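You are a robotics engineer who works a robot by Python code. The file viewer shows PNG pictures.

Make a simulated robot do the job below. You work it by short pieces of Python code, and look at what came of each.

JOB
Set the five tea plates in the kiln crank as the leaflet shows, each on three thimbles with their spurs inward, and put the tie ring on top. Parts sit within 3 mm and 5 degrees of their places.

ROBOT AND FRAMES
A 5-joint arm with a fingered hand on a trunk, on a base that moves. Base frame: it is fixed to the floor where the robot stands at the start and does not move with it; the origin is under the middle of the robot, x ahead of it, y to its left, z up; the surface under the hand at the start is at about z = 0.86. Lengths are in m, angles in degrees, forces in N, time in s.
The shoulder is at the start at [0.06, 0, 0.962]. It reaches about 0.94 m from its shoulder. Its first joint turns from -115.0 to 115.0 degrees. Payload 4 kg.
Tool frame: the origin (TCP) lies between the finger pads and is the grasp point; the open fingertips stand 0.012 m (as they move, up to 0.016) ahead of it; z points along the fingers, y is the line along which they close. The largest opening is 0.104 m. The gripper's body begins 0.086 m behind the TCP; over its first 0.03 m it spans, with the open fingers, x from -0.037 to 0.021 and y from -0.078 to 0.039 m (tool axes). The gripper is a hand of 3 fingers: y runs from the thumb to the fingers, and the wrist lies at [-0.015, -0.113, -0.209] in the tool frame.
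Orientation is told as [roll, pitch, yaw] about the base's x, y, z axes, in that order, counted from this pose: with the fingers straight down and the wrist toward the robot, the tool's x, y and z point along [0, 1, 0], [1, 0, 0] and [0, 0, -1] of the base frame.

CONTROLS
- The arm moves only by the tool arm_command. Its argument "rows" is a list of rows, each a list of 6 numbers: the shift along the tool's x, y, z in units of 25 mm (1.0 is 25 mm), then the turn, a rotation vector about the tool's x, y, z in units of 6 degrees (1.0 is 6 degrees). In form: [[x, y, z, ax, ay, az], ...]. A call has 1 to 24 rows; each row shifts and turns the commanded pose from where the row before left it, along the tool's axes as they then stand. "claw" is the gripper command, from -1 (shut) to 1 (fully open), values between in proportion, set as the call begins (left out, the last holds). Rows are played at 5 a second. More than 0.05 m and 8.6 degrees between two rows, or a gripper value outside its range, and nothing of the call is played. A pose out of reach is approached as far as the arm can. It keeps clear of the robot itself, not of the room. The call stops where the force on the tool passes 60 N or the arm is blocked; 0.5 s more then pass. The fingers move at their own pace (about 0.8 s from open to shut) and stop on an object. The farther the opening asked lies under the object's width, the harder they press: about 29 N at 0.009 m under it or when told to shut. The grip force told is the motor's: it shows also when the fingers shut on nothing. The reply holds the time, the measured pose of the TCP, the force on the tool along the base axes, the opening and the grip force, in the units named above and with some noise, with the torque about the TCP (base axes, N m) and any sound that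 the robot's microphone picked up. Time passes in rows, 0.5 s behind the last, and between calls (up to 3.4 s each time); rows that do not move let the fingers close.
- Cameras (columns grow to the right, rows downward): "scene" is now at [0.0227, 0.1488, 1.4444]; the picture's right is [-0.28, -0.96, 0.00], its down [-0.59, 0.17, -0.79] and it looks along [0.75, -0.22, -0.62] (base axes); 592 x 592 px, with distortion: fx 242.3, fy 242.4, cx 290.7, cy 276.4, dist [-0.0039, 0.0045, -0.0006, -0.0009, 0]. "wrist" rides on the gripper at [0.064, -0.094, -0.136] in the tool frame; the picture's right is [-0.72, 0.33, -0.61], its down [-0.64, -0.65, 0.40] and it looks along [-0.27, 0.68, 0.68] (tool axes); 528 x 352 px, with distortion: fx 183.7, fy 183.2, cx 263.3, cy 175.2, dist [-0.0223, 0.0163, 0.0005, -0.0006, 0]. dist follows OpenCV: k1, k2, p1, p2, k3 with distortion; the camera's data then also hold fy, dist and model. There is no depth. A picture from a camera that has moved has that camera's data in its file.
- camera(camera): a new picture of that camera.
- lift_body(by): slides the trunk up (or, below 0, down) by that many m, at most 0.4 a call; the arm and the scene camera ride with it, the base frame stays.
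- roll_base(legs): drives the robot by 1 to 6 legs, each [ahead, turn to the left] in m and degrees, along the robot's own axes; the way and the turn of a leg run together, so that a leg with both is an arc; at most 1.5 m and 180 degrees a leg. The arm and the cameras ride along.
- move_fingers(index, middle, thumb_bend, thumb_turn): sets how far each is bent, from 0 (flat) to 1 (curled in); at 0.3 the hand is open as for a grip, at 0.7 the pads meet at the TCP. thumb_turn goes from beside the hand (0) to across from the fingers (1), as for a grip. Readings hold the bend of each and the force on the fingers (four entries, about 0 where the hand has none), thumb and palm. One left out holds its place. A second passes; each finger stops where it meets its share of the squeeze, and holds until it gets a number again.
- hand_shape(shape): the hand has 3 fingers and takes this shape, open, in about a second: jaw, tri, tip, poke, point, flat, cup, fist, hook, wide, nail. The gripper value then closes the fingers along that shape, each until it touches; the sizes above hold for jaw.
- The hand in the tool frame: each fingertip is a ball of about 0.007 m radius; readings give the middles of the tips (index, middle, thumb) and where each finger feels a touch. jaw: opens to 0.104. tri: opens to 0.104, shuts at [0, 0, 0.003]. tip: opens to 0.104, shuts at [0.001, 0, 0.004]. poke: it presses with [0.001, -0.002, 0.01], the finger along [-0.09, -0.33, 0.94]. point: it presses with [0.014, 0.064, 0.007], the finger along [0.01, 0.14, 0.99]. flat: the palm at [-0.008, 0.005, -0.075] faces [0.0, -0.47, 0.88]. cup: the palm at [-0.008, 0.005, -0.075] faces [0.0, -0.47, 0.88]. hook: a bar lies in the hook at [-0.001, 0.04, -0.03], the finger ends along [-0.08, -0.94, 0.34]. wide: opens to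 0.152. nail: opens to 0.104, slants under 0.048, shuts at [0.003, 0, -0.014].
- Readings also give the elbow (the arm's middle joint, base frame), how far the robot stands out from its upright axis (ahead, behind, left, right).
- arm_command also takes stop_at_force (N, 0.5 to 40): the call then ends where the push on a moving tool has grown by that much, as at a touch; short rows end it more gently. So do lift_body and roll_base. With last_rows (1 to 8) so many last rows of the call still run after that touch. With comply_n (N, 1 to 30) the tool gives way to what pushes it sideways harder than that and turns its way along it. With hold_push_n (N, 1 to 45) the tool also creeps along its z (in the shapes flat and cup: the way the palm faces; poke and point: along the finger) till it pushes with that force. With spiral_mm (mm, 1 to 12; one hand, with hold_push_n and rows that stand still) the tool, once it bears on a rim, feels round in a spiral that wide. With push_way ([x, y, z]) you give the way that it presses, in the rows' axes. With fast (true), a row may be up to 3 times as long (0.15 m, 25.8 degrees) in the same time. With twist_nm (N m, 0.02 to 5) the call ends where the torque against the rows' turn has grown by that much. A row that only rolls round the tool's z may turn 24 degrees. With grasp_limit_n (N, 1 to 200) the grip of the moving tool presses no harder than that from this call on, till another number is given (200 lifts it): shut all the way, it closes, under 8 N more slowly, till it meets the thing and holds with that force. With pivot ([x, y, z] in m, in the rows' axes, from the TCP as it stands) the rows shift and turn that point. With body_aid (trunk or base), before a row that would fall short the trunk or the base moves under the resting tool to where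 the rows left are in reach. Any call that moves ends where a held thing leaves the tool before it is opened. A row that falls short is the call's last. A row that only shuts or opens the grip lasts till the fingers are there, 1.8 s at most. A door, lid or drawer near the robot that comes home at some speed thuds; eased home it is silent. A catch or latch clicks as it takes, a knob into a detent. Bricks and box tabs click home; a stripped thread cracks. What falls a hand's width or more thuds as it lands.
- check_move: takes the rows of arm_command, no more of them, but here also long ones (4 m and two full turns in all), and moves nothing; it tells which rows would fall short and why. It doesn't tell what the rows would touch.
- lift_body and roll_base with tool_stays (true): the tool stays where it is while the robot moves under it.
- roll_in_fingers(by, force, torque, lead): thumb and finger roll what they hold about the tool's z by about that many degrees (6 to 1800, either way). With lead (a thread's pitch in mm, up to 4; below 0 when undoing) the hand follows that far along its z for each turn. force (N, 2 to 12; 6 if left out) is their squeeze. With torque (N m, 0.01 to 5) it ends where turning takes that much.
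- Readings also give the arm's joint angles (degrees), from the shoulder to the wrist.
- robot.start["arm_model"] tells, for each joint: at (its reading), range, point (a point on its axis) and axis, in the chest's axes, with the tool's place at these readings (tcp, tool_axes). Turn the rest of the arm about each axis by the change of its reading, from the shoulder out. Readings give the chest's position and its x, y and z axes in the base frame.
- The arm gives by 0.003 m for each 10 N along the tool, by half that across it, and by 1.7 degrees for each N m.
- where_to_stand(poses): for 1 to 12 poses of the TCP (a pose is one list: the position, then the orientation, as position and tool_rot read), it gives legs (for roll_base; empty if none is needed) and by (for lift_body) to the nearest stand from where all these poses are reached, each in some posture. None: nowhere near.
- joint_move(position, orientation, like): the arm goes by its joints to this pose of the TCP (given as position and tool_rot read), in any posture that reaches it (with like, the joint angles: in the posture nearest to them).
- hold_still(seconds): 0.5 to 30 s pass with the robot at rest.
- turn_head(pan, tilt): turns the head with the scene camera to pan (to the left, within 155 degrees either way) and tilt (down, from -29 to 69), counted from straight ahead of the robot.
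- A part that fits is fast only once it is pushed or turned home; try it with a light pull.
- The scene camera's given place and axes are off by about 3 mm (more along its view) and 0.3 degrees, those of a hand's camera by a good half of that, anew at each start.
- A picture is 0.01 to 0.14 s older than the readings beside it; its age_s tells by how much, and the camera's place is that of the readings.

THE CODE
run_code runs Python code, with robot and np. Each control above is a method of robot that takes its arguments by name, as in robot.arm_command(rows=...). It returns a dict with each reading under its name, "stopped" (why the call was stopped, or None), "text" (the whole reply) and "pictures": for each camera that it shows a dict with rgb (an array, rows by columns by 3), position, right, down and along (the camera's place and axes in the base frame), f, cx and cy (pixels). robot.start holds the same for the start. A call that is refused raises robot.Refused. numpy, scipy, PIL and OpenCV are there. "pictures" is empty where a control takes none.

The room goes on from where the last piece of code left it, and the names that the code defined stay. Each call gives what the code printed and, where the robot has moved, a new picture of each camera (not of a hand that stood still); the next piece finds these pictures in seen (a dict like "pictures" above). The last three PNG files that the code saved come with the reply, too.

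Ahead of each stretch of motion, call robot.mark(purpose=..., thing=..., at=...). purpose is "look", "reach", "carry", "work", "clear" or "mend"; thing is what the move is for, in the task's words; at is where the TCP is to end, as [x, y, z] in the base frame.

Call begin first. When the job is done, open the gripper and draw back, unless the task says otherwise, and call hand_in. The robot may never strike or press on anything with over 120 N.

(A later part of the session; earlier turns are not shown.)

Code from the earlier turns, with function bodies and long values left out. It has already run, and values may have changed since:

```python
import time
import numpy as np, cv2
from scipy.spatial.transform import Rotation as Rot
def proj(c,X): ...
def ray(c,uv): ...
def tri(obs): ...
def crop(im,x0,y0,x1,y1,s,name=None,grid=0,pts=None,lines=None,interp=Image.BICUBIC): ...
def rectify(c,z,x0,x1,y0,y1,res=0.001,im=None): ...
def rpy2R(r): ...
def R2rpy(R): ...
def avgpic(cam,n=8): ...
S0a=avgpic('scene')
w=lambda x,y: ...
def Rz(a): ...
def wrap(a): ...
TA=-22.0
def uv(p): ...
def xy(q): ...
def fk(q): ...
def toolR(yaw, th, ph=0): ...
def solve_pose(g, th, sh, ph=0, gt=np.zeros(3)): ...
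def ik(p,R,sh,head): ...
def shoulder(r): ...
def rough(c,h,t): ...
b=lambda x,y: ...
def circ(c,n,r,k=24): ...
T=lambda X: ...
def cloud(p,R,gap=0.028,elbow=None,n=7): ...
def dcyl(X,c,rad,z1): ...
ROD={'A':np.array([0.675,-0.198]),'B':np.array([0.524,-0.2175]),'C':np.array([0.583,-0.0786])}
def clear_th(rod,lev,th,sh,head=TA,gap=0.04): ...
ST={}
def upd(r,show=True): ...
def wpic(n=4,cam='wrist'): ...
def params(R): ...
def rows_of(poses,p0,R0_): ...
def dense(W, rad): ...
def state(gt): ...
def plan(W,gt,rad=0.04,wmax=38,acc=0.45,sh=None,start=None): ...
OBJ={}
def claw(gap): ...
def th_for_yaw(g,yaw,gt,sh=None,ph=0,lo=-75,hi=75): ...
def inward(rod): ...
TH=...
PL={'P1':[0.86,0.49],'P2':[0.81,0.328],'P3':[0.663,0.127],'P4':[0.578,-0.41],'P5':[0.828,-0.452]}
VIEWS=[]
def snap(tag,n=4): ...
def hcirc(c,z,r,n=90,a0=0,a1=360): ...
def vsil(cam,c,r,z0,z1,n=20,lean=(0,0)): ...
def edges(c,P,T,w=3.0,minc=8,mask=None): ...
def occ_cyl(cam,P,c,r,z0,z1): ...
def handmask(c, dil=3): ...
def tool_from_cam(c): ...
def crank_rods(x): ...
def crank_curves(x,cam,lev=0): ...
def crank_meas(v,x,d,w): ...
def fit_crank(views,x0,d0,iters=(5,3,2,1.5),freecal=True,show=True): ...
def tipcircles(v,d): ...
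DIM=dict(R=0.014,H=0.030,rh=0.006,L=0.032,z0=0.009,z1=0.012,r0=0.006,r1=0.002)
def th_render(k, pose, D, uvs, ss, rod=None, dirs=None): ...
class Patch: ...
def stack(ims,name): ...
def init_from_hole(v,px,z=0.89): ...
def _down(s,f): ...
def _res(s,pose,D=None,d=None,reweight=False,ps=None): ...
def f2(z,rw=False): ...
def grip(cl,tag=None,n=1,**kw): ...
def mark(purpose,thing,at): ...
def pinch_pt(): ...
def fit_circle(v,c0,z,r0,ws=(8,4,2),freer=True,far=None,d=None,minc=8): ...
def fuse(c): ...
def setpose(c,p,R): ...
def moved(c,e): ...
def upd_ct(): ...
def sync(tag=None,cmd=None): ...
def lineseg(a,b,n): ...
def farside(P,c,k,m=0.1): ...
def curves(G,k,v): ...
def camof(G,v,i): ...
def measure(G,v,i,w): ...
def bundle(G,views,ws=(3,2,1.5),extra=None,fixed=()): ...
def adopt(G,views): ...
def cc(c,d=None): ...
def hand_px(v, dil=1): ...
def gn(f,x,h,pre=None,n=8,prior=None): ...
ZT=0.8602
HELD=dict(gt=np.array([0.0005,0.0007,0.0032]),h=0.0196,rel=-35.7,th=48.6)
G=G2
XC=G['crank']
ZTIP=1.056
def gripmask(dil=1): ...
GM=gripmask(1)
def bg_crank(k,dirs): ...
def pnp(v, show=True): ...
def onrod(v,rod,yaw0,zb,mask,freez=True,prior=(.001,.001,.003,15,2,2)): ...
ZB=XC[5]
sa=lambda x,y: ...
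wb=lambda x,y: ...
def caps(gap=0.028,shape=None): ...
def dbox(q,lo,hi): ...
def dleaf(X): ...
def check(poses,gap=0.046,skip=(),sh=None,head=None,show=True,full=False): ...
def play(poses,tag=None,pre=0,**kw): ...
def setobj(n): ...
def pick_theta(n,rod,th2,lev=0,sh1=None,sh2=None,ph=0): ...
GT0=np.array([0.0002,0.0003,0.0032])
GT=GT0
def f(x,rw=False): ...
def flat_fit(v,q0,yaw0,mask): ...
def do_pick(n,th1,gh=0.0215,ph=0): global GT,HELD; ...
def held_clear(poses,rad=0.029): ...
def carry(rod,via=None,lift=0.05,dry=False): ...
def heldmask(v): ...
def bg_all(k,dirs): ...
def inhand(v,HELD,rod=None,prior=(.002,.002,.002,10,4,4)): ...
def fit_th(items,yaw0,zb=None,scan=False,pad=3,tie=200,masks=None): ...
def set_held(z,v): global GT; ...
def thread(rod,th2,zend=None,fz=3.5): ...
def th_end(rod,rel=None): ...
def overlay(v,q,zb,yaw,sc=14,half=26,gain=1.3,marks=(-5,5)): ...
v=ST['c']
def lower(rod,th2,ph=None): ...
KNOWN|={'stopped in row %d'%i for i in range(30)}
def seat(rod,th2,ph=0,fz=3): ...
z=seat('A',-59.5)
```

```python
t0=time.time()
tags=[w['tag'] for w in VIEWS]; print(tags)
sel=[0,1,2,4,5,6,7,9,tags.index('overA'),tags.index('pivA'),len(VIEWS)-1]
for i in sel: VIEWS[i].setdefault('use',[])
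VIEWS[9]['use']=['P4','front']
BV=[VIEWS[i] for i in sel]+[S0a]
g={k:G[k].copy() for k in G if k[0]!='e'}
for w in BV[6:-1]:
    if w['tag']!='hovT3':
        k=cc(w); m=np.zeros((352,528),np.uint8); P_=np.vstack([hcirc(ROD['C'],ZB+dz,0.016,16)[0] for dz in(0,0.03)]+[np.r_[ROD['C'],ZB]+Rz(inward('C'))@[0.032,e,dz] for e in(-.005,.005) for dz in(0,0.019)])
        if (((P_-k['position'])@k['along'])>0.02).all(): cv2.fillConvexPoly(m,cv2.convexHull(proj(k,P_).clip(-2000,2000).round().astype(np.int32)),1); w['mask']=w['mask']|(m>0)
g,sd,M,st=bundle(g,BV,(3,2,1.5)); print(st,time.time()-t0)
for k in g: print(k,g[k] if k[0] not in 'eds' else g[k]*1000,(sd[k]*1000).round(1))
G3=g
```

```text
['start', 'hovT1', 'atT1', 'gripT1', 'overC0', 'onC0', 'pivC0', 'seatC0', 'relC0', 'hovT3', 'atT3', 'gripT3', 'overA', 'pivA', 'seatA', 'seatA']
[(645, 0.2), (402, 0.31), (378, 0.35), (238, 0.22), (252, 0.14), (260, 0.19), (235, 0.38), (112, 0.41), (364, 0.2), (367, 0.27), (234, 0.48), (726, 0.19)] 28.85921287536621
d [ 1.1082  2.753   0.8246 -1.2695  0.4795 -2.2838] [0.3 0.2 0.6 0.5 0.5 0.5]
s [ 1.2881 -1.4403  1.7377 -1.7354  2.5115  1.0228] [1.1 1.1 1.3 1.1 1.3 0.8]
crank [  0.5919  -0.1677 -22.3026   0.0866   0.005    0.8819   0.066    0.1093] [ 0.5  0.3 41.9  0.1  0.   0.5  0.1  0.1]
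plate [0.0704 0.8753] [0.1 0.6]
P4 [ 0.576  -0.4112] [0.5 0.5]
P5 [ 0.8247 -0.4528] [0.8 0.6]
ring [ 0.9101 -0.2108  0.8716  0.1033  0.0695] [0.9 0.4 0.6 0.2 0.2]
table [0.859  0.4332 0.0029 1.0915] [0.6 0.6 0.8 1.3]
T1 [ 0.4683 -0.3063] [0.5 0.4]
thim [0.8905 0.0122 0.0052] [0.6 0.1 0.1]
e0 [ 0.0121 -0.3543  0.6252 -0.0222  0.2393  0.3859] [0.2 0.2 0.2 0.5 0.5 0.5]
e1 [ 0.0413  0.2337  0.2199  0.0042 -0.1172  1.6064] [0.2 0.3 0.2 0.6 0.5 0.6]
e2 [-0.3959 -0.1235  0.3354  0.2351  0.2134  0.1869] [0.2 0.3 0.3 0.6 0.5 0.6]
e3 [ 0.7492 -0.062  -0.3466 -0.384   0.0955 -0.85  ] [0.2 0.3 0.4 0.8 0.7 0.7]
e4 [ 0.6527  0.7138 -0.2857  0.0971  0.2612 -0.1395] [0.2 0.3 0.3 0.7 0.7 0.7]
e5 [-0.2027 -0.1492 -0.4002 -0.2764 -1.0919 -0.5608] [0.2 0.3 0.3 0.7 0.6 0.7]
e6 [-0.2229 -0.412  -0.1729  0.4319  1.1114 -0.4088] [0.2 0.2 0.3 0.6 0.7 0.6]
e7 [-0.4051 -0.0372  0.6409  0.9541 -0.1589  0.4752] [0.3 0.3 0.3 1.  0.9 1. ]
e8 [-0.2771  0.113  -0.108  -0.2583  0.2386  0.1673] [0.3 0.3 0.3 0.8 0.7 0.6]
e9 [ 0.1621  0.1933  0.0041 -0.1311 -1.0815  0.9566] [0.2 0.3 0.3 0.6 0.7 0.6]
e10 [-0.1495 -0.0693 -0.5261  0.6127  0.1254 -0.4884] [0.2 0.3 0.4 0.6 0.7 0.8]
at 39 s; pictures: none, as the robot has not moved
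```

```python
GP=np.array([-0.001,0,-0.009])
def plate_clear(lev,th,sh,gap=0.152):
    ST['shape']='wide'; g=np.r_[XC[:2],ZB+0.03*lev+0.0185]; p,R,yw,al=solve_pose(g,th,sh,0,GP); k=ik(p,R,sh,TA); 
    if k is None: ST['shape']='tip'; return -1,'reach',0
    X,r,nm=cloud(p,R,gap,k['elbow']); ST['shape']='tip'; best=(1,'')
    for n,c in ROD.items():
        d=np.minimum(dcyl(X,c,0.005,ZTIP),dcyl(X,c,0.013,ZB+0.03*(lev+1)))-r; i=d.argmin(); best=min(best,(d[i],n+nm[i]))
    return best[0],best[1],yw-TA
for lev in(0,1,2,3):
    print('lev',lev)
    for v_ in(-0.25,-0.1,0.02,0.1,0.15,0.2,0.25,0.3,0.35,0.42):
        sh=np.r_[xy([0.07,v_]),0.96]
        print(' v=%5.2f'%v_,' '.join('%3d:%3.0f%-8s'%(th,plate_clear(lev,th,sh)[0]*1000,plate_clear(lev,th,sh)[1]) for th in(-20,-10,0,5,10,15,20,25,30)))
```

```text
lev 0
 v=-0.25 -20:-11Bttip    -10: -3Bflange    0:-11Bflange    5:-14Bflange   10:-18Bflange   15:-20Bflange   20:-20Bflange   25:-16Bflange   30:-13Aftip   
 v=-0.10 -20:  8Bttip    -10: 13Bflange    0: -7Aftip      5:-16Aftip     10:-13Aftip     15:-14Aftip     20:-11Aftip     25: -3Aftip     30: -2Bpalm   
 v= 0.02 -20: 15Aftip    -10: -4Aftip      0:-15Aftip      5:-15Aftip     10:-12Aftip     15: -2Aftip     20:  7Aftip     25:  9Bpalm     30:  4Bpalm   
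 v= 0.10 -20:  3Aftip    -10:-14Aftip      0:-16Aftip      5:-10Aftip     10:  0Aftip     15: 10Aftip     20: 12Ccam      25: 11Bpalm     30:  6Bpalm   
 v= 0.15 -20: -5Aftip    -10:-14Aftip      0:-13Aftip      5: -2Aftip     10:  8Aftip     15:  6Ccam      20:  5Ccam      25:  7Ccam      30:  2Cttip   
 v= 0.20 -20:-12Aftip    -10:-14Aftip      0: -6Aftip      5:  5Aftip     10:  4Ccam      15: -0Ccam      20: -1Ccam      25:  0Ccam      30: -5Cttip   
 v= 0.25 -20:-12Aftip    -10:-17Aftip      0:  1Aftip      5:  6Ccam      10:  1Ccam      15: -4Ccam      20: -6Ccam      25: -6Cttip     30:-12Cttip   
 v= 0.30 -20:-12Aftip    -10:-12Aftip      0:  5Ccam       5:  1Ccam      10: -2Ccam      15: -4Ccam      20: -7Ccam      25:-12Cttip     30:-16Cttip   
 v= 0.35 -20:-16Aftip    -10: -9Afinger    0: -0Ccam       5: -4Ccam      10: -6Ccam      15: -7Ccam      20:-12Cttip     25:-15Cttip     30:-15Cttip   
 v= 0.42 -20:-16Aftip    -10: -3Afinger    0: -7Ccam       5:-10Ccam      10:-11Ccam      15:-11Cttip     20:-15Cttip     25:-14Cttip     30:-10Cthumb  
lev 1
 v=-0.25 -20:-11Bttip    -10: -0Bflange    0: -8Bflange    5:-12Bflange   10:-17Bflange   15:-20Bflange   20:-20Bflange   25:-16Bflange   30:-13Aftip   
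 v=-0.10 -20:  8Bttip    -10: 14Aftip      0: -7Aftip      5:-16Aftip     10:-13Aftip     15:-14Aftip     20:-11Aftip     25: -3Aftip     30: -2Bpalm   
 v= 0.02 -20: 15Aftip    -10: -4Aftip      0:-15Aftip      5:-15Aftip     10:-12Aftip     15: -2Aftip     20:  7Aftip     25:  9Bpalm     30:  4Bpalm   
 v= 0.10 -20:  3Aftip    -10:-14Aftip      0:-16Aftip      5:-10Aftip     10:  0Aftip     15: 10Aftip     20: 16Bpalm     25: 11Bpalm     30:  6Bpalm   
 v= 0.15 -20: -5Aftip    -10:-14Aftip      0:-13Aftip      5: -2Aftip     10:  8Aftip     15: 13Ccam      20: 14Ccam      25:  8Cttip     30:  2Cttip   
 v= 0.20 -20:-12Aftip    -10:-14Aftip      0: -6Aftip      5:  5Aftip     10: 10Ccam      15:  9Ccam      20:  8Cttip     25:  1Cttip     30: -5Cttip   
 v= 0.25 -20:-12Aftip    -10:-17Aftip      0:  1Aftip      5: 10Ccam      10:  8Ccam      15:  7Ccam      20:  1Cttip     25: -6Cttip     30:-12Cttip   
 v= 0.30 -20:-12Aftip    -10:-12Aftip      0:  7Ccam       5:  6Ccam      10:  6Ccam      15:  2Cttip     20: -6Cttip     25:-12Cttip     30:-16Cttip   
 v= 0.35 -20:-16Aftip    -10: -9Afinger    0:  3Ccam       5:  3Ccam      10:  4Ccam      15: -4Cttip     20:-12Cttip     25:-15Cttip     30:-15Cttip   
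 v= 0.42 -20:-16Aftip    -10: -3Afinger    0: -1Ccam       5:  0Ccam      10: -3Cttip     15:-11Cttip     20:-15Cttip     25:-14Cttip     30:-10Cthumb  
lev 2
 v=-0.25 -20:-11Bttip    -10:  6Bttip      0: 12Aftip      5:  1Aftip     10: -9Aftip     15:-17Aftip     20:-15Aftip     25:-13Aftip     30:-13Aftip   
 v=-0.10 -20:  8Bttip    -10: 14Aftip      0: -7Aftip      5:-16Aftip     10:-13Aftip     15:-14Aftip     20:-11Aftip     25: -3Aftip     30: -2Bpalm   
 v= 0.02 -20: 15Aftip    -10: -4Aftip      0:-15Aftip      5:-15Aftip     10:-12Aftip     15: -2Aftip     20:  7Aftip     25:  9Bpalm     30:  4Bpalm   
 v= 0.10 -20:  3Aftip    -10:-14Aftip      0:-16Aftip      5:-10Aftip     10:  0Aftip     15: 10Aftip     20: 16Bpalm     25: 11Bpalm     30:  6Bpalm   
 v= 0.15 -20: -5Aftip    -10:-14Aftip      0:-13Aftip      5: -2Aftip     10:  8Aftip     15: 18Aftip     20: 15Cttip     25:  8Cttip     30:  2Cttip   
 v= 0.20 -20:-12Aftip    -10:-14Aftip      0: -6Aftip      5:  5Aftip     10: 15Aftip     15: 16Cttip     20:  8Cttip     25:  1Cttip     30: -5Cttip   
 v= 0.25 -20:-12Aftip    -10:-17Aftip      0:  1Aftip      5: 12Aftip     10: 18Cttip     15:  9Cttip     20:  1Cttip     25: -6Cttip     30:-12Cttip   
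 v= 0.30 -20:-12Aftip    -10:-12Aftip      0:  7Aftip      5: 18Aftip     10: 11Cttip     15:  2Cttip     20: -6Cttip     25:-12Cttip     30:-16Cttip   
 v= 0.35 -20:-16Aftip    -10: -9Afinger    0: 13Aftip      5: 14Cttip     10:  5Cttip     15: -4Cttip     20:-12Cttip     25:-15Cttip     30:-15Cttip   
 v= 0.42 -20:-16Aftip    -10: -3Afinger    0: 16Cttip      5:  6Cttip     10: -3Cttip     15:-11Cttip     20:-15Cttip     25:-14Cttip     30:-10Cthumb  
lev 3
 v=-0.25 -20:-11Bttip    -10:  6Bttip      0: 12Aftip      5:  1Aftip     10: -9Aftip     15:-17Aftip     20:-15Aftip     25:-13Aftip     30:-13Aftip   
 v=-0.10 -20:  8Bttip    -10: 14Aftip      0: -7Aftip      5:-16Aftip     10:-13Aftip     15:-14Aftip     20:-11Aftip     25: -3Aftip     30: -0Bpalm   
 v= 0.02 -20: 15Aftip    -10: -4Aftip      0:-15Aftip      5:-15Aftip     10:-12Aftip     15: -2Aftip     20:  7Aftip     25: 10Bpalm     30:  4Bpalm   
 v= 0.10 -20:  3Aftip    -10:-14Aftip      0:-16Aftip      5:-10Aftip     10:  0Aftip     15: 10Aftip     20: 17Bpalm     25: 11Bpalm     30:  6Bpalm   
 v= 0.15 -20: -5Aftip    -10:-14Aftip      0:-13Aftip      5: -2Aftip     10:  8Aftip     15: 18Aftip     20: 15Cttip     25:  8Cttip     30:  2Cttip   
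 v= 0.20 -20:-12Aftip    -10:-14Aftip      0: -6Aftip      5:  5Aftip     10: 15Aftip     15: 16Cttip     20:  8Cttip     25:  1Cttip     30: -5Cttip   
 v= 0.25 -20:-12Aftip    -10:-17Aftip      0:  1Aftip      5: 12Aftip     10: 18Cttip     15:  9Cttip     20:  1Cttip     25: -6Cttip     30:-12Cttip   
 v= 0.30 -20:-12Aftip    -10:-12Aftip      0:  7Aftip      5: 18Aftip     10: 11Cttip     15:  2Cttip     20: -6Cttip     25:-12Cttip     30:-16Cttip   
 v= 0.35 -20:-16Aftip    -10: -9Afinger    0: 13Aftip      5: 14Cttip     10:  5Cttip     15: -4Cttip     20:-12Cttip     25:-15Cttip     30:-15Cttip   
 v= 0.42 -20:-16Aftip    -10: -3Afinger    0: 16Cttip      5:  6Cttip     10: -3Cttip     15:-11Cttip     20:-15Cttip     25:-14Cttip     30:-10Cthumb
at 39 s; pictures: none, as the robot has not moved
```

```python
adopt(G3,BV); G=G3; XC=G['crank'].copy(); ZB=XC[5]; PL['P4']=list(G['P4']); PL['P5']=list(G['P5']); print(ROD)
ST['p'],ST['R']=tool_from_cam(VIEWS[-1]); GT=GT0; s=state(GT); zt=ST['R'][:,2]; OBJ['sA']=(ROD['A'],0.014,ZB+0.03)
shH=np.r_[xy([0.07,0.132]),0.9617]
th1=pick_theta('T2','B',-45,sh1=shH,sh2=shH); g1=np.r_[TH['T2'][:2],ZT+0.021]; p1,R1,yw1,_=solve_pose(g1,th1,shH,0,GT); print(th1,yw1,TH['T2'][2]-yw1)
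hov=g1-R1[:,2]*0.06
poses=plan([[*xy([0.665,0.075]),0.935,s[3],0,0.1],[*xy([0.57,0.066]),1.0,-50,0,0.18],[*xy([0.50,0.04]),1.0,-35,0,0.22],[*xy([0.47,-0.06]),0.99,-20,0,0.24],[*hov,th1+4,0,0.2]],GT,rad=[0.02,0.04,0.05,0.06,0])
c_=check(poses,0.05,skip=['sA']); check(poses[2:],0.05)
```

```text
{'A': array([ 0.672 , -0.2005]), 'B': array([ 0.5234, -0.2206]), 'C': array([ 0.5803, -0.0818])}
-17.748188181050967 -38.34275095308539 29.642750953085393
17 rows; joint margins [ 65.   3.  18.  91. 101.] | clear: rodC -19(palm@4) rodA 17(ftip@0) crank 19(ftip@0) rodB 33(finger@11) table 41(ftip@0)
15 rows; joint margins [ 65.   3.  18.  91. 102.] | clear: rodC -19(palm@2) rodA 27(ftip@0) sA 28(ftip@0) rodB 33(finger@9) T2 43(ttip@14)
at 39 s; pictures: none, as the robot has not moved
```

```python
def lin_poses(W,gt,sh=None,n=4,start=None):
    sh=ST['sh'] if sh is None else sh; W=np.array([state(gt) if start is None else start]+[w[:5] for w in W],float); out=[]
    for a,b in zip(W[:-1],W[1:]):
        for t in np.linspace(0,1,n+1)[1:]: x=a+(b-a)*t; out.append(solve_pose(x[:3],x[3],sh,x[4],gt)[:2])
    return out
for v1,v2,v3,z2 in[(0.062,0.05,0.03,1.0),(0.062,0.042,0.02,1.0),(0.06,0.036,0.015,1.0),(0.06,0.042,0.02,0.97),(0.06,0.036,0.015,0.97)]:
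    W=[[*xy([0.665,v1]),0.935,s[3],0,0.1],[*xy([0.57,v2]),z2,-52,0,0.18],[*xy([0.495,v3]),0.995,-35,0,0.22],[*xy([0.465,-0.06]),0.985,-20,0,0.24],[*hov,th1+4,0,0.2]]
    print(v1,v2,v3,z2,end=' '); check(plan(W,GT,rad=[0.02,0.04,0.04,0.06,0]),0.05)
```

```text
0.062 0.05 0.03 1.0 17 rows; joint margins [ 65.   3.  17.  92. 101.] | clear: rodC -5(palm@4) sA 6(ftip@0) rodA 11(ftip@1) crank 19(ftip@0) rodB 24(ttip@5)
0.062 0.042 0.02 1.0 17 rows; joint margins [ 65.   3.  17.  92. 101.] | clear: rodC -1(palm@4) sA 6(ftip@1) rodA 11(ftip@1) rodB 17(ttip@5) crank 19(ftip@0)
0.06 0.036 0.015 1.0 17 rows; joint margins [ 65.   3.  17.  92. 101.] | clear: rodC 4(palm@4) sA 5(ftip@1) rodA 9(ftip@1) rodB 12(ttip@5) crank 19(ftip@0)
0.06 0.042 0.02 0.97 17 rows; joint margins [ 65.   3.  16.  92. 101.] | clear: rodC 1(palm@4) sA 5(ftip@1) rodA 10(ftip@1) rodB 19(ttip@4) crank 19(ftip@0)
0.06 0.036 0.015 0.97 17 rows; joint margins [ 65.   3.  16.  92. 101.] | clear: rodC 5(palm@4) sA 5(ftip@1) rodA 10(ftip@1) rodB 15(ttip@4) crank 19(ftip@0)
at 39 s; pictures: none, as the robot has not moved
```

```python
w1=s[:3]-zt*0.012+[0,0,0.02]
W=[[*w1,s[3],0,0.1],[w1[0],w1[1]-0.003,1.085,-50,0,0.2],[*xy([0.59,-0.08]),1.10,-28,0,0.24],[*(hov+[0,0,0.03]),th1+4,0,0.24],[*hov,th1+4,0,0.12]]
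poses=plan(W,GT,rad=[0.015,0.04,0.08,0.02,0]); c_=check(poses,0.05,skip=['sA']); check(poses[1:],0.05)
if c_[0]>0.008:
    mark('clear','thimble',w1)
    r=robot.arm_command(rows=[[0]*6],claw=claw(0.05)); upd(r); sync('relA0'); p_,R_=ST['p'],ST['R']
    mark('reach','thimble',g1); r=play(poses,'preT2')
    v=VIEWS[-2]; v['use']=['ring']; pnp(v); stack([overlay(v,ROD['A'],ZB,inward('A'),gain=1.6)],'a.png')
```

```text
17 rows; joint margins [ 65.  15.  25.  80. 101.] | clear: rodC 18(flange@1) rodA 18(ftip@4) crank 21(ftip@0) T2 43(ttip@16) table 43(ftip@0)
16 rows; joint margins [ 65.  15.  25.  80. 102.] | clear: rodC 18(flange@0) rodA 18(ftip@3) sA 21(ttip@0) T2 43(ttip@15) crank 43(ftip@0)
t 41.1 stop None p [0.6718, -0.1988, 0.9045] [-59.7, 0.3, 33.6] F [0.2, -0.6, 0.3] [-0.01, 0.0, 0.02] gap 0.0503 0.1
t 44.8 F [-0.6, 0.4, -0.5] gap 0.0503 0.1  
  err mm [-0.4  3.7  1.2] deg [ 0.35 -0.13 -0.08]
pnp [-0.1 -0.  -0.4  0.3 -0.3 -0.4] [(180, 0.35)]
at 45 s; pictures: scene, wrist, a.png
```

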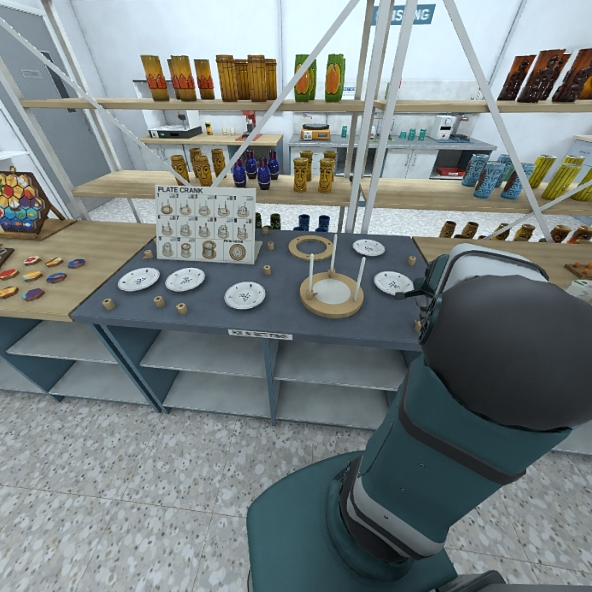

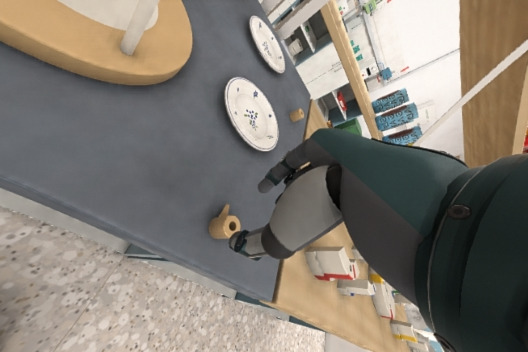

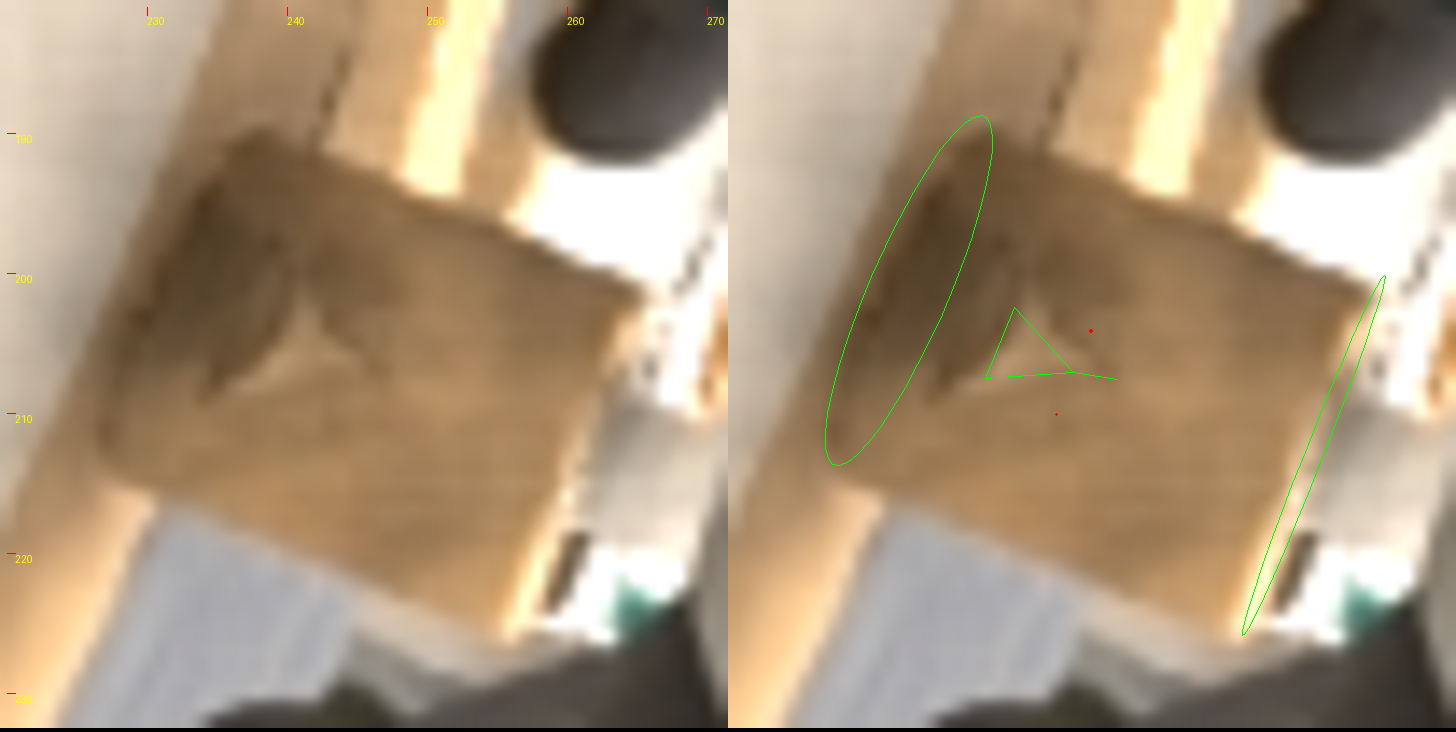

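```python
def base(legs,tag=None,**kw):
    r=robot.roll_base(legs=[[float(a),float(b)] for a,b in legs],**kw); upd(r); sync(tag); print('base',r['robot x, y, heading'],'shoulder uv',uv(ST['sh']),ST['sh'][2],'head',ST['head']-TA,'q',r['joint angles'],{k:v for k,v in r.items() if k not in KNOWN}); return r
mark('reach','thimble',g1)
r=base([[0,40],[0.09,0]],'hovT2',tool_stays=True); print(r['text'])
v=ST['c']; print([((s_-v['fused'][0])*1000).round(1) for s_ in v['src']]); print(state(GT0),hov)
```

```text
t 51.5 stop None p [0.3833, -0.3445, 0.9435] [-14.4, 0.3, -30.5] F [0.9, 0.0, 0.6] [-0.03, 0.02, 0.02] gap 0.0503 0.1
base [0.0014, 0.0031, 40.0] shoulder uv [0.0292 0.0558] 0.961588 head 62.0 q [88.8, 4.8, 0.0, 115.6, 0.0, 20.5, -23.2] {'cut short': 'leg 2'}
t: 51.5
position: [0.3833, -0.3445, 0.9435]
tool_rot: [-14.4, 0.3, -30.5]
wrist_force: [0.9, 0.0, 0.6]
ft_torque: [-0.03, 0.02, 0.02]
finger_gap: 0.0503
grip_force: 0.1
shape: tip
bend: [0.51, 0.93, 0.51, 1.0]
finger forces: [0.0, 0.0, 0.0, 0.1, 0.0, 0.1]
fingertips: [[-0.0011, 0.0324, 0.0042], [-0.0083, -0.003, -0.0481], [-0.0004, -0.0333, 0.0031]]
joint angles: [88.8, 4.8, 0.0, 115.6, 0.0, 20.5, -23.2]
elbow: [0.0924, -0.0123, 1.2974]
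trunk travel left (down, up): [-0.475, 0.515]
robot x, y, heading: [0.0014, 0.0031, 40.0]
stands out: [0.286, 0.286, 0.326, 0.558]
chest position: [0.0019, 0.0023, 0.9616]
chest axes: [[0.7672, 0.6414, -0.0002], [-0.6414, 0.7672, -0.0001], [0.0001, 0.0002, 1.0]]
head pan, tilt: [-16.3, 38.2]
cut short: leg 2
[array([-0.5,  0.5, -1.1]), array([ 0.6, -0.9,  1. ]), array([-0.2,  0.7,  0.1])]
[  0.3827  -0.3442   0.9394 -14.4064   0.3034] [ 0.3824 -0.3487  0.9383]
at 52 s; pictures: scene, wrist
```

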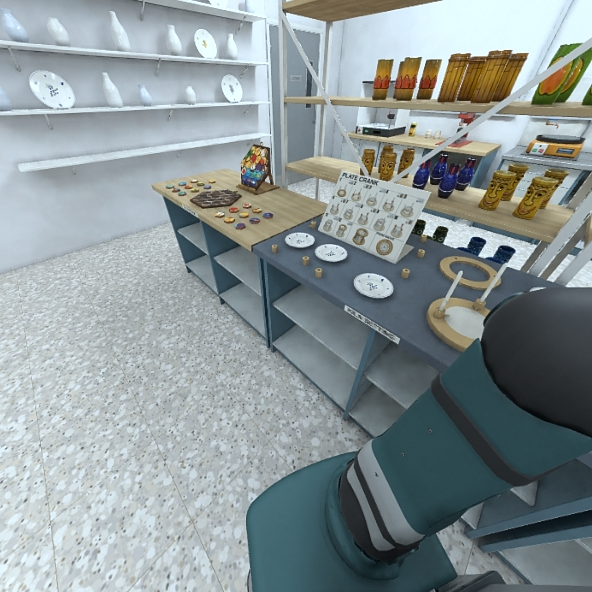

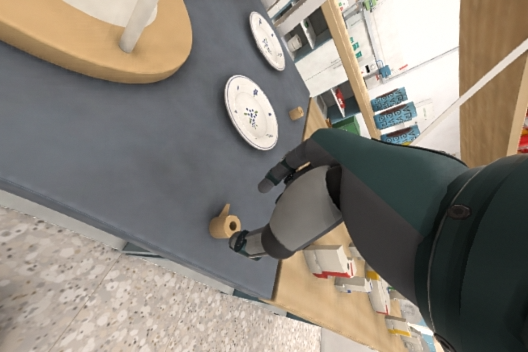

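```python
def ride_check(legs,gap=0.05):
    x,y,h=ST['r']['robot x, y, heading']; c0=np.array([x,y,0]); h0=h; best=1; out=[]
    for a,t in legs:
        n=max(2,int(abs(a)/0.03),int(abs(t)/4))
        for i in range(n):
            x+=a/n*np.cos(np.radians(h+t/n/2)); y+=a/n*np.sin(np.radians(h+t/n/2)); h+=t/n
            Rr_=Rz(h-h0); c=np.array([x,y,0]); res,m=check([(c+Rr_@(ST['p']-c0),Rr_@ST['R'])],gap,sh=c+Rr_@(ST['sh']-c0),head=h,show=False,full=True)
            k=min(res,key=lambda k:res[k][0]); cor=np.array([[0.286,0],[0.275,0.13],[0.275,-0.13],[0.235,0.265],[0.235,-0.265],[-0.286,0.26],[-0.286,-0.26],[0.1,0.326],[0.1,-0.326],[-0.1,0.326],[-0.1,-0.326]])@Rz(h)[:2,:2].T+c[:2]
            out.append((round(res[k][0],3),k,res[k][1],round(0.485-uv(cor)[:,0].max(),3)))
    print('ride: arm',min(out)[:3],'base to uprights',min(o[3] for o in out),'end uv',uv(c),'shoulder',uv(c+Rr_@(ST['sh']-c0)),'head',h-TA,'tcp',uv(c+Rr_@(ST['p']-c0))); return min(out)[0],min(o[3] for o in out)
assert min(ride_check([[0.087,0]]))>0.02
r=base([[0.087,0]],'ride')
v=ST['c']; v['use']=['P4','P5','front']; pnp(v)
th1=pick_theta('T2','B',-45); g1=np.r_[TH['T2'][:2],ZT+0.021]; p1,R1,yw1,_=solve_pose(g1,th1,ST['sh'],0,GT0); print(th1,TH['T2'][2]-yw1)
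z,sd,rms,pats=fit_th([(v,TH['T2'][:2])],TH['T2'][2]); print(z,TH['T2']); stack([pats[0].show()],'a.png')
```

```text
ride: arm (np.float64(0.047), 'rodB', 'palm') base to uprights 0.1 end uv [0.041  0.0802] shoulder [0.07   0.1326] head 62.0 tcp [ 0.5244 -0.0984]
t 52.8 stop None p [0.449, -0.2883, 0.9439] [-14.4, 0.3, -30.5] F [0.6, 0.8, -0.5] [-0.03, 0.02, 0.01] gap 0.0503 0.0
base [0.0652, 0.0551, 40.1] shoulder uv [0.07   0.1314] 0.961164 head 62.1 q [88.8, 4.8, 0.0, 115.6, 0.0, 20.5, -23.2] {}
pnp [-0.7  0.3 -0.3 -0.6  0.2  0.7] [(313, 0.25)]
-17.759586521495667 29.5768758775784
[-7.2058  0.3714 -0.3629] [0.3711, -0.363, -8.7]
at 53 s; pictures: scene, wrist, a.png
```

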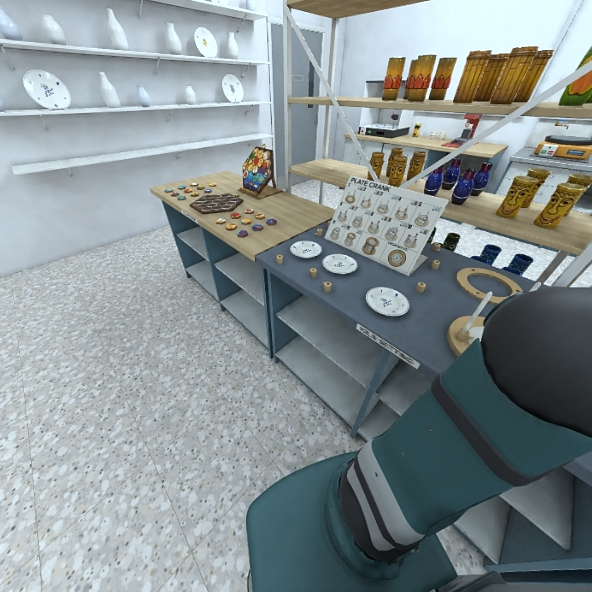

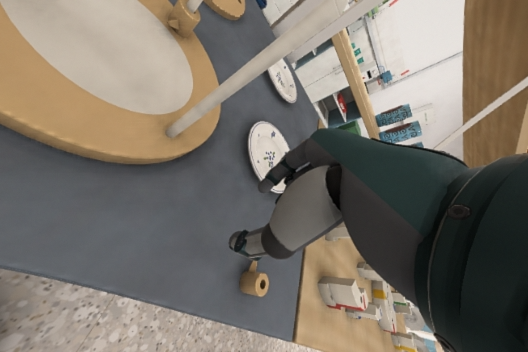

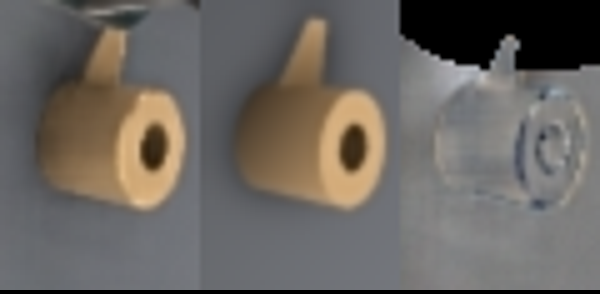

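```python
def do_pick(n,th1,gh=0.0215,ph=0,via=(),rad=None,cl=None):
    global HELD,GT
    g1=np.r_[TH[n][:2],ZT+gh]; W=[list(w) for w in via]+[[*g1,th1,ph,0.08]]
    poses=plan(W,GT0,rad=0.03 if rad is None else rad); c_=check(poses,0.05,skip=[n]); assert c_[0]>0.003
    mark('reach','thimble',poses[-1][0]); play(poses,'at'+n,**({} if cl is None else dict(claw=cl)))
    return close_on(n,th1,gh,ph)
def close_on(n,th1,gh=0.0215,ph=0):
    global HELD,GT
    for rep in range(2):
        v0=ST['c']; z0,sd0,rms,pt0=flat_fit(v0,TH[n][:2],TH[n][2],hand_px(v0)); g=ST['p']+ST['R']@GT0; d=z0[:2]-g[:2]; yw=params(ST['R'])[0]; off=Rz(-yw)[:2,:2]@d
        print(' before',z0,sd0[2].round(1),'off along/across mm',(off*1000).round(1),'h',round(g[2]-ZT,4),'rms',round(rms,1))
        if abs(off[1])<0.0022 and abs(off[0])<0.004 and abs(g[2]-ZT-gh)<0.0028: break
        if rep or np.linalg.norm(off)>0.007: print('NOT CENTRED'); stack([pt0.show()],'a.png'); return False
        TH[n][:2]=z0[:2]; play(plan([[*z0[:2],ZT+gh,th1,ph,0.03]],GT0),'at'+n)
    r=grip(-1,'grip'+n,grasp_limit_n=4); v=ST['c']
    z,sd,rms,pt=flat_fit(v,(ST['p']+ST['R']@GT0)[:2],z0[2],GM); g=ST['p']+ST['R']@GT0; yw,th,ph_=params(ST['R'])
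    GT=ST['R'].T@(np.r_[z[:2],g[2]]-ST['p']); HELD=dict(n=n,gt=GT,h=float(g[2]-ZT),rel=float(wrap(z[2]-yw)),th=float(th),ph=float(ph_) if ph else 0,rel0=float(wrap(z0[2]-yw)))
    print(' after',z,sd[2].round(1),round(rms,1),HELD); stack([pt0.show(),pt.show()],'b.png'); OBJ.pop(n,None); return True
th1=pick_theta('T2','B',-43); R1=solve_pose(g1,th1,ST['sh'],0,GT0)[1]; hov=g1-R1[:,2]*0.05
if do_pick('T2',th1,via=[[*hov,th1,0,0.2]]):
    print(th_end('B')); z=carry('B',via=[[0.42,-0.32,1.105]])
```

```text
7 rows; joint margins [ 11.  23.  29.  95. 145.] | clear: table 14(ttip@6) rodB 55(palm@0) P4 82(finger@6) crank 88(ftip@0) rodC 164(cam@0)
t 55.1 F [0.6, 0.2, -0.8] gap 0.0503 0.0  
  err mm [1.2 0.3 0.1] deg [0.03 0.03 0.04]
 before [ 0.3724 -0.3623 -7.3724] 0.2 off along/across mm [-0.2  0.4] h 0.0216 rms 2.5
t 57.0 stop None p [0.3732, -0.3617, 0.8857] [-16.9, 0.0, -39.4] F [-0.2, -0.4, 0.4] [0.01, 0.02, 0.01] gap 0.0217 4.2
  tips [[-0.0001, 0.0166, 0.0043], [-0.0074, -0.0029, -0.0517], [0.0002, -0.0193, 0.003]] ff [4.2, 0.0, 0.0, 0.1, 4.2, 0.0]
 after [ 0.3715 -0.3614 -6.5696] 0.3 2.9 {'n': 'T2', 'gt': array([ 0.0006, -0.0011,  0.0031]), 'h': 0.021481693826704062, 'rel': 32.80970290291356, 'th': -16.801196327418122, 'ph': 0, 'rel0': 32.00689414458006}
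-39.45552396329423
11 rows; joint margins [ 12.  17.  30.  69. 145.] | clear: table 22(ftip@0) rodB 25(ttip@10) P4 90(finger@0) rodA 103(finger@10) rodC 134(finger@10)
held (0.0294, 'rodB', 8)
t 59.7 F [-1.1, -0.5, 0.0] gap 0.0189 4.3  
  err mm [-2.5 -0.1 -0.1] deg [ 0.06  0.24 -0.06]
pnp [-0.7  0.3  0.6 -1.6  0.3 -0.3] [(491, 0.2)]
in tool [ 0.0005 -0.0003  0.0037] rel 32.9 +- 0.4 yaw 16.5 tilt [-0.  -1.1] rms 3.69
bottom-rod mm [-2.2 -0.4] state-rod [-3.2  0.2] 1.085993360212457
at 60 s; pictures: scene, wrist, b.png, a.png
```

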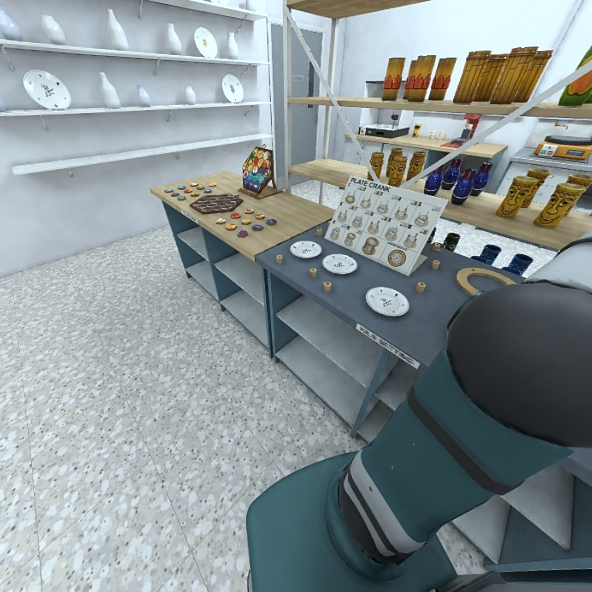

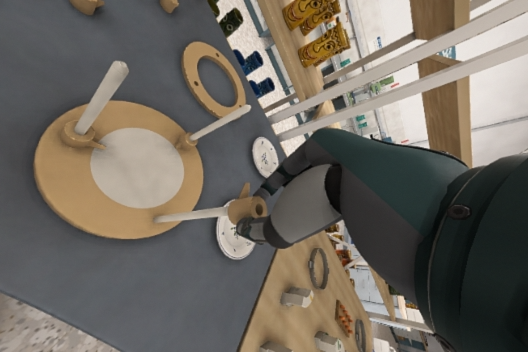

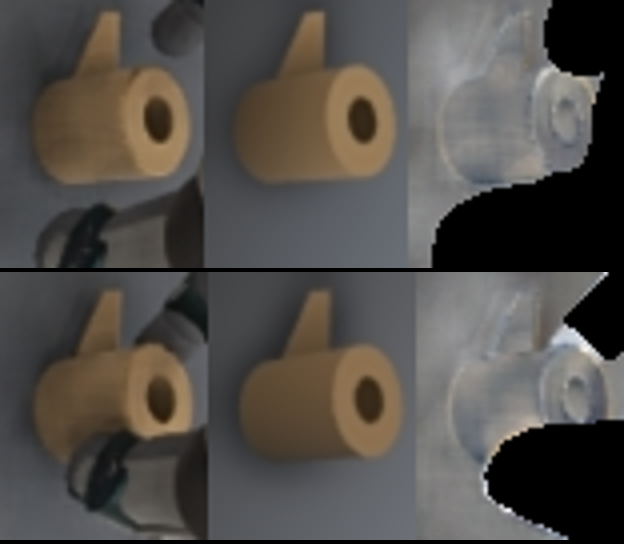

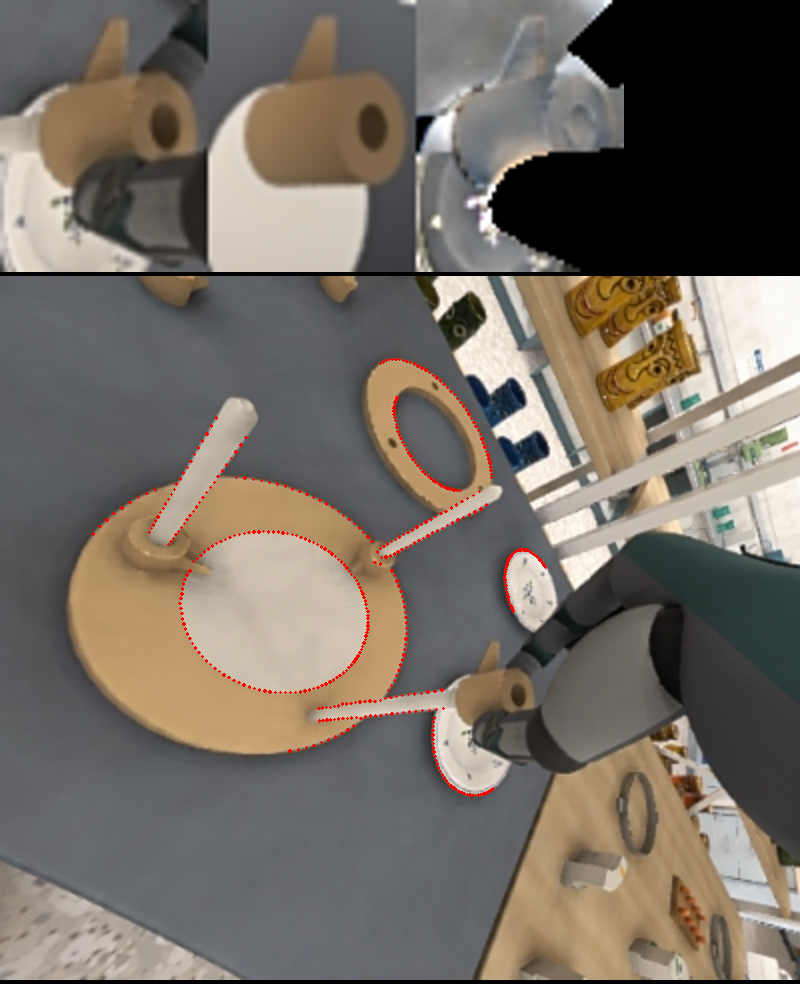

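```python
set_held(z,ST['c']); th2=th_end('B'); print(th2)
z=thread('B',th2-0.7)
stack([overlay(ST['c'],z[:2],z[2]-HELD['h'],inward('B'),gain=1.5)],'b.png')
```

```text
held [ 0.0003 -0.0003  0.0032] 0.0221 32.9
-39.423393510846964
16 rows; joint margins [ 35.  13.  30.  73. 118.] | clear: rodB 13(mid@15) rodC 70(palm@15) rodA 86(finger@10) crank 146(ttip@15) sA 161(finger@15)
t 61.6 F [-1.7, 1.8, -1.1] gap 0.0182 3.4 STOP stopped in row 7: the force on the tool changed by as much as was asked; the commanded pose now lies on the row's line, as far along as the tool got 
  err mm [ 2.4 -3.3 24.3] deg [ 23.15  -2.6  -21.37]
pnp [-0.4  0.8  0.5 -0.1 -0.7  0.9] [(477, 0.21)]
state-rod [ 1.7 -1.3] [  1.0596 -16.9599  -0.3878] tq [0.02, 0.04, 0.0] ff [3.0, 0.0, 0.0, 0.0, 5.3, 0.0]
in tool [ 0.0003 -0.0003  0.0053] rel 33.9 +- 0.5 yaw 17.5 tilt [-0.5  0.5] rms 3.58
yaw err -20.2 off [ 1.6 -1.9]
at 62 s; pictures: scene, wrist, a.png, b.png
```

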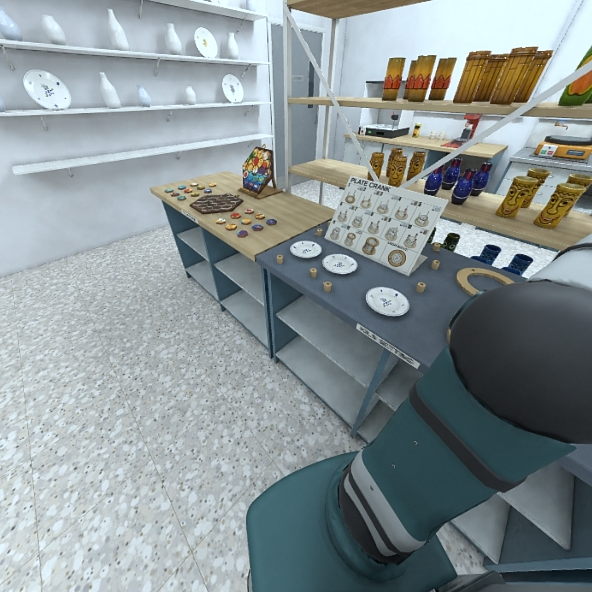

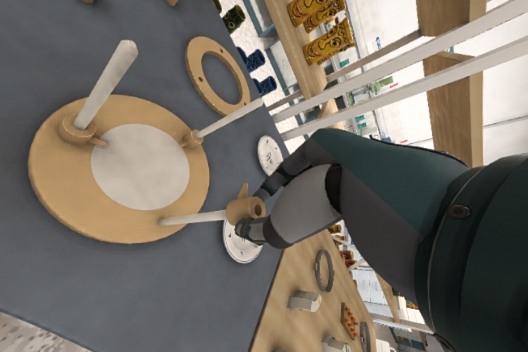

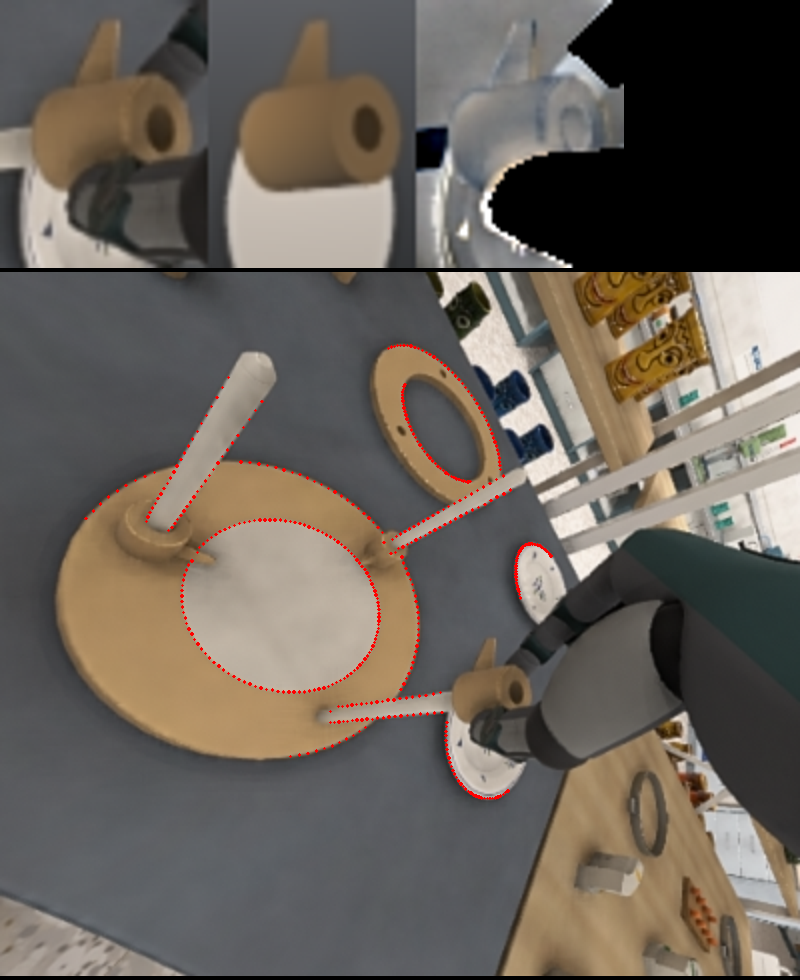

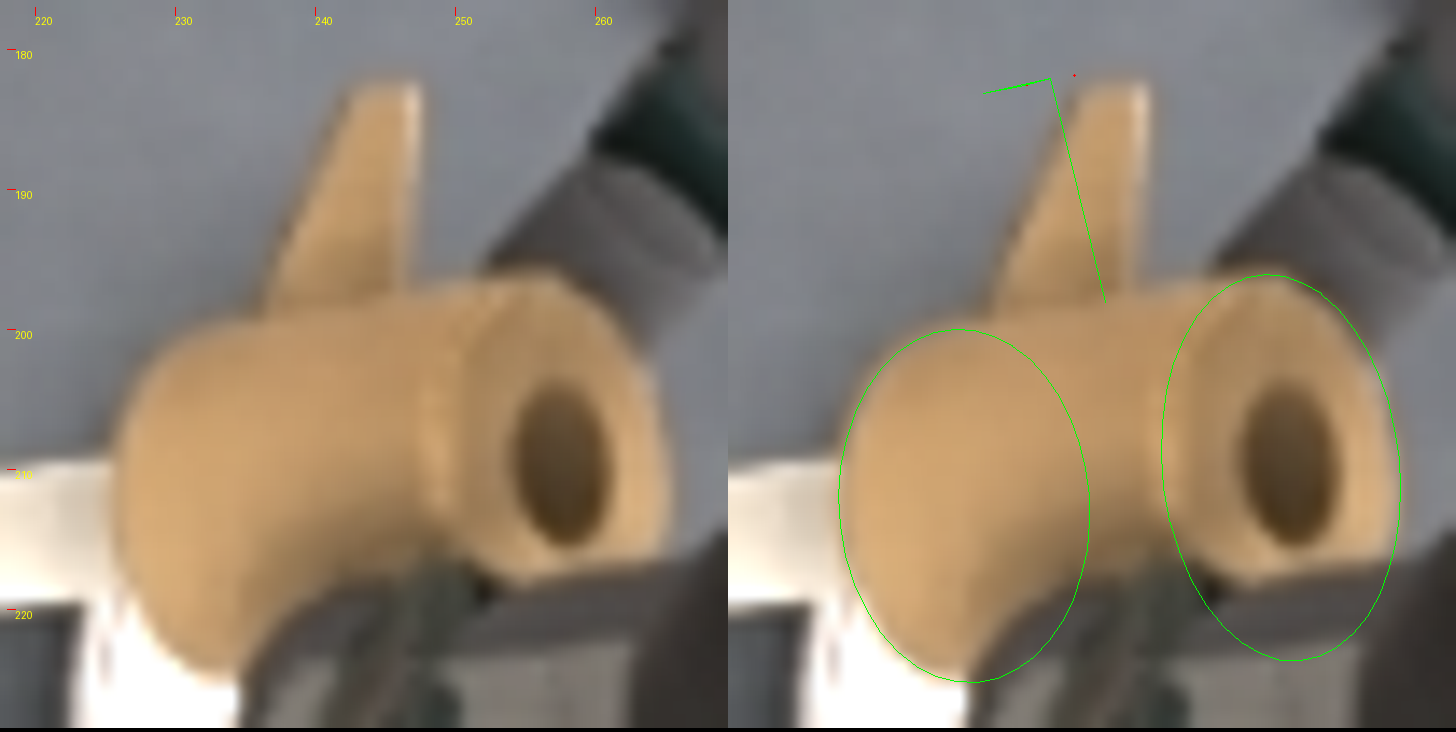

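```python
PATHS=[]
def play(poses,tag=None,pre=0,**kw):
    p_s,R_s=ST['p'].copy(),ST['R'].copy()
    rows=[[0]*6]*pre+rows_of(poses,ST['p'],ST['R']); nch=int(np.ceil(len(rows)/24)); m=int(np.ceil(len(rows)/nch))
    for i in range(0,len(rows),m):
        r=robot.arm_command(rows=rows[i:i+m],**kw); upd(r,False)
        ex={k:v for k,v in r.items() if k not in KNOWN}
        print('t',r['t'],'F',r.get('mean force',r['wrist_force']),'gap',r['finger_gap'],r['grip_force'],'STOP '+r['stopped'][:70] if r['stopped'] else '',ex or '')
        if r['stopped']: break
    c0=ST['c']; sync(tag,poses[-1]); p,R=poses[-1]; PATHS.append(dict(start=(p_s,R_s),poses=poses,c0=c0,c1=ST['c'],stopped=r['stopped'],sh=ST['sh'].copy(),head=ST['head']))
    print('  err mm',((ST['p']-p)*1000).round(1),'deg',Rot.from_matrix(ST['R']@R.T).as_rotvec(degrees=True).round(2))
    return r
def thread(rod,th2,zend=None,fz=4.5,gain=0.7):
    q=ROD[rod].copy(); th,ph=HELD['th'],HELD['ph']; s=state(GT); top=DIM['H']-HELD['h']
    z1=ZTIP-top-0.005; z2=z1-0.008 if zend is None else zend
    if s[2]>ZTIP+HELD['h']+0.004: qa=s[:2]+gain*(q-s[:2]); W=[[*qa,ZTIP+HELD['h']+0.003,th,ph,0.03]]
    else: qa=q; W=[[*qa,s[2]-0.004,th,ph,0.025]]
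    poses=plan(W+[[*qa,z1,th,ph,0.025],[*qa,z2,th2,ph,0.025]],GT,rad=[0.003,0.006,0],wmax=25)
    c_=check(poses,0.026,skip=['rod'+rod,'s'+rod]); assert c_[0]>0.002 and c_[1]>0.5
    r=play(poses+[poses[-1]]*2,'piv'+rod,stop_at_force=fz); v=ST['c']; v['use']=[n for n in('ring','P5','P4') if n in OBJ]; v['mask']=handmask(v,4)|heldmask(v); M=pnp(v)
    s=state(GT); print('state-rod',((s[:2]-q)*1000).round(1),s[2:],'ff',r['finger forces'],'yaw err by rel',round(float(wrap(params(ST['R'])[0]+HELD['rel']-inward(rod))),1))
    z,pt,pz=inhand(v,HELD,rod=[q[0],q[1],0.0049,ZTIP],prior=(.001,.001,.002,10,1,1)); print('yaw err',round(float(wrap(z[3]-inward(rod))),1),'off',((z[:2]-q)*1000).round(1))
    stack([pt.show(),overlay(v,z[:2],z[2]-HELD['h'],inward(rod),gain=1.5)],'a.png'); return z
z=thread('B',th2-0.3)
```

```text
11 rows; joint margins [ 35.  13.  31.  77. 118.] | clear: rodB 13(mid@10) rodC 71(palm@10) rodA 86(finger@5) crank 146(ttip@10) sA 161(finger@10)
t 64.4 F [-0.43, 0.13, 0.18] gap 0.0186 3.8  
  err mm [1.1 0.2 0. ] deg [ 0.5  -0.   -0.27]
pnp [-0.5  0.2  0.7 -0.6 -0.5  1.8] [(481, 0.28)]
state-rod [0.6 0.4] [  1.036  -39.2567  -0.0723] ff [3.8, 0.0, 0.1, 0.0, 4.3, 0.0] yaw err by rel -0.1
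in tool [ 0.0006 -0.0008  0.0023] rel 31.9 +- 0.8 yaw 36.7 tilt [-4.1  3.1] rms 3.88
yaw err -1.0 off [0.  1.2]
at 64 s; pictures: scene, wrist, a.png
```

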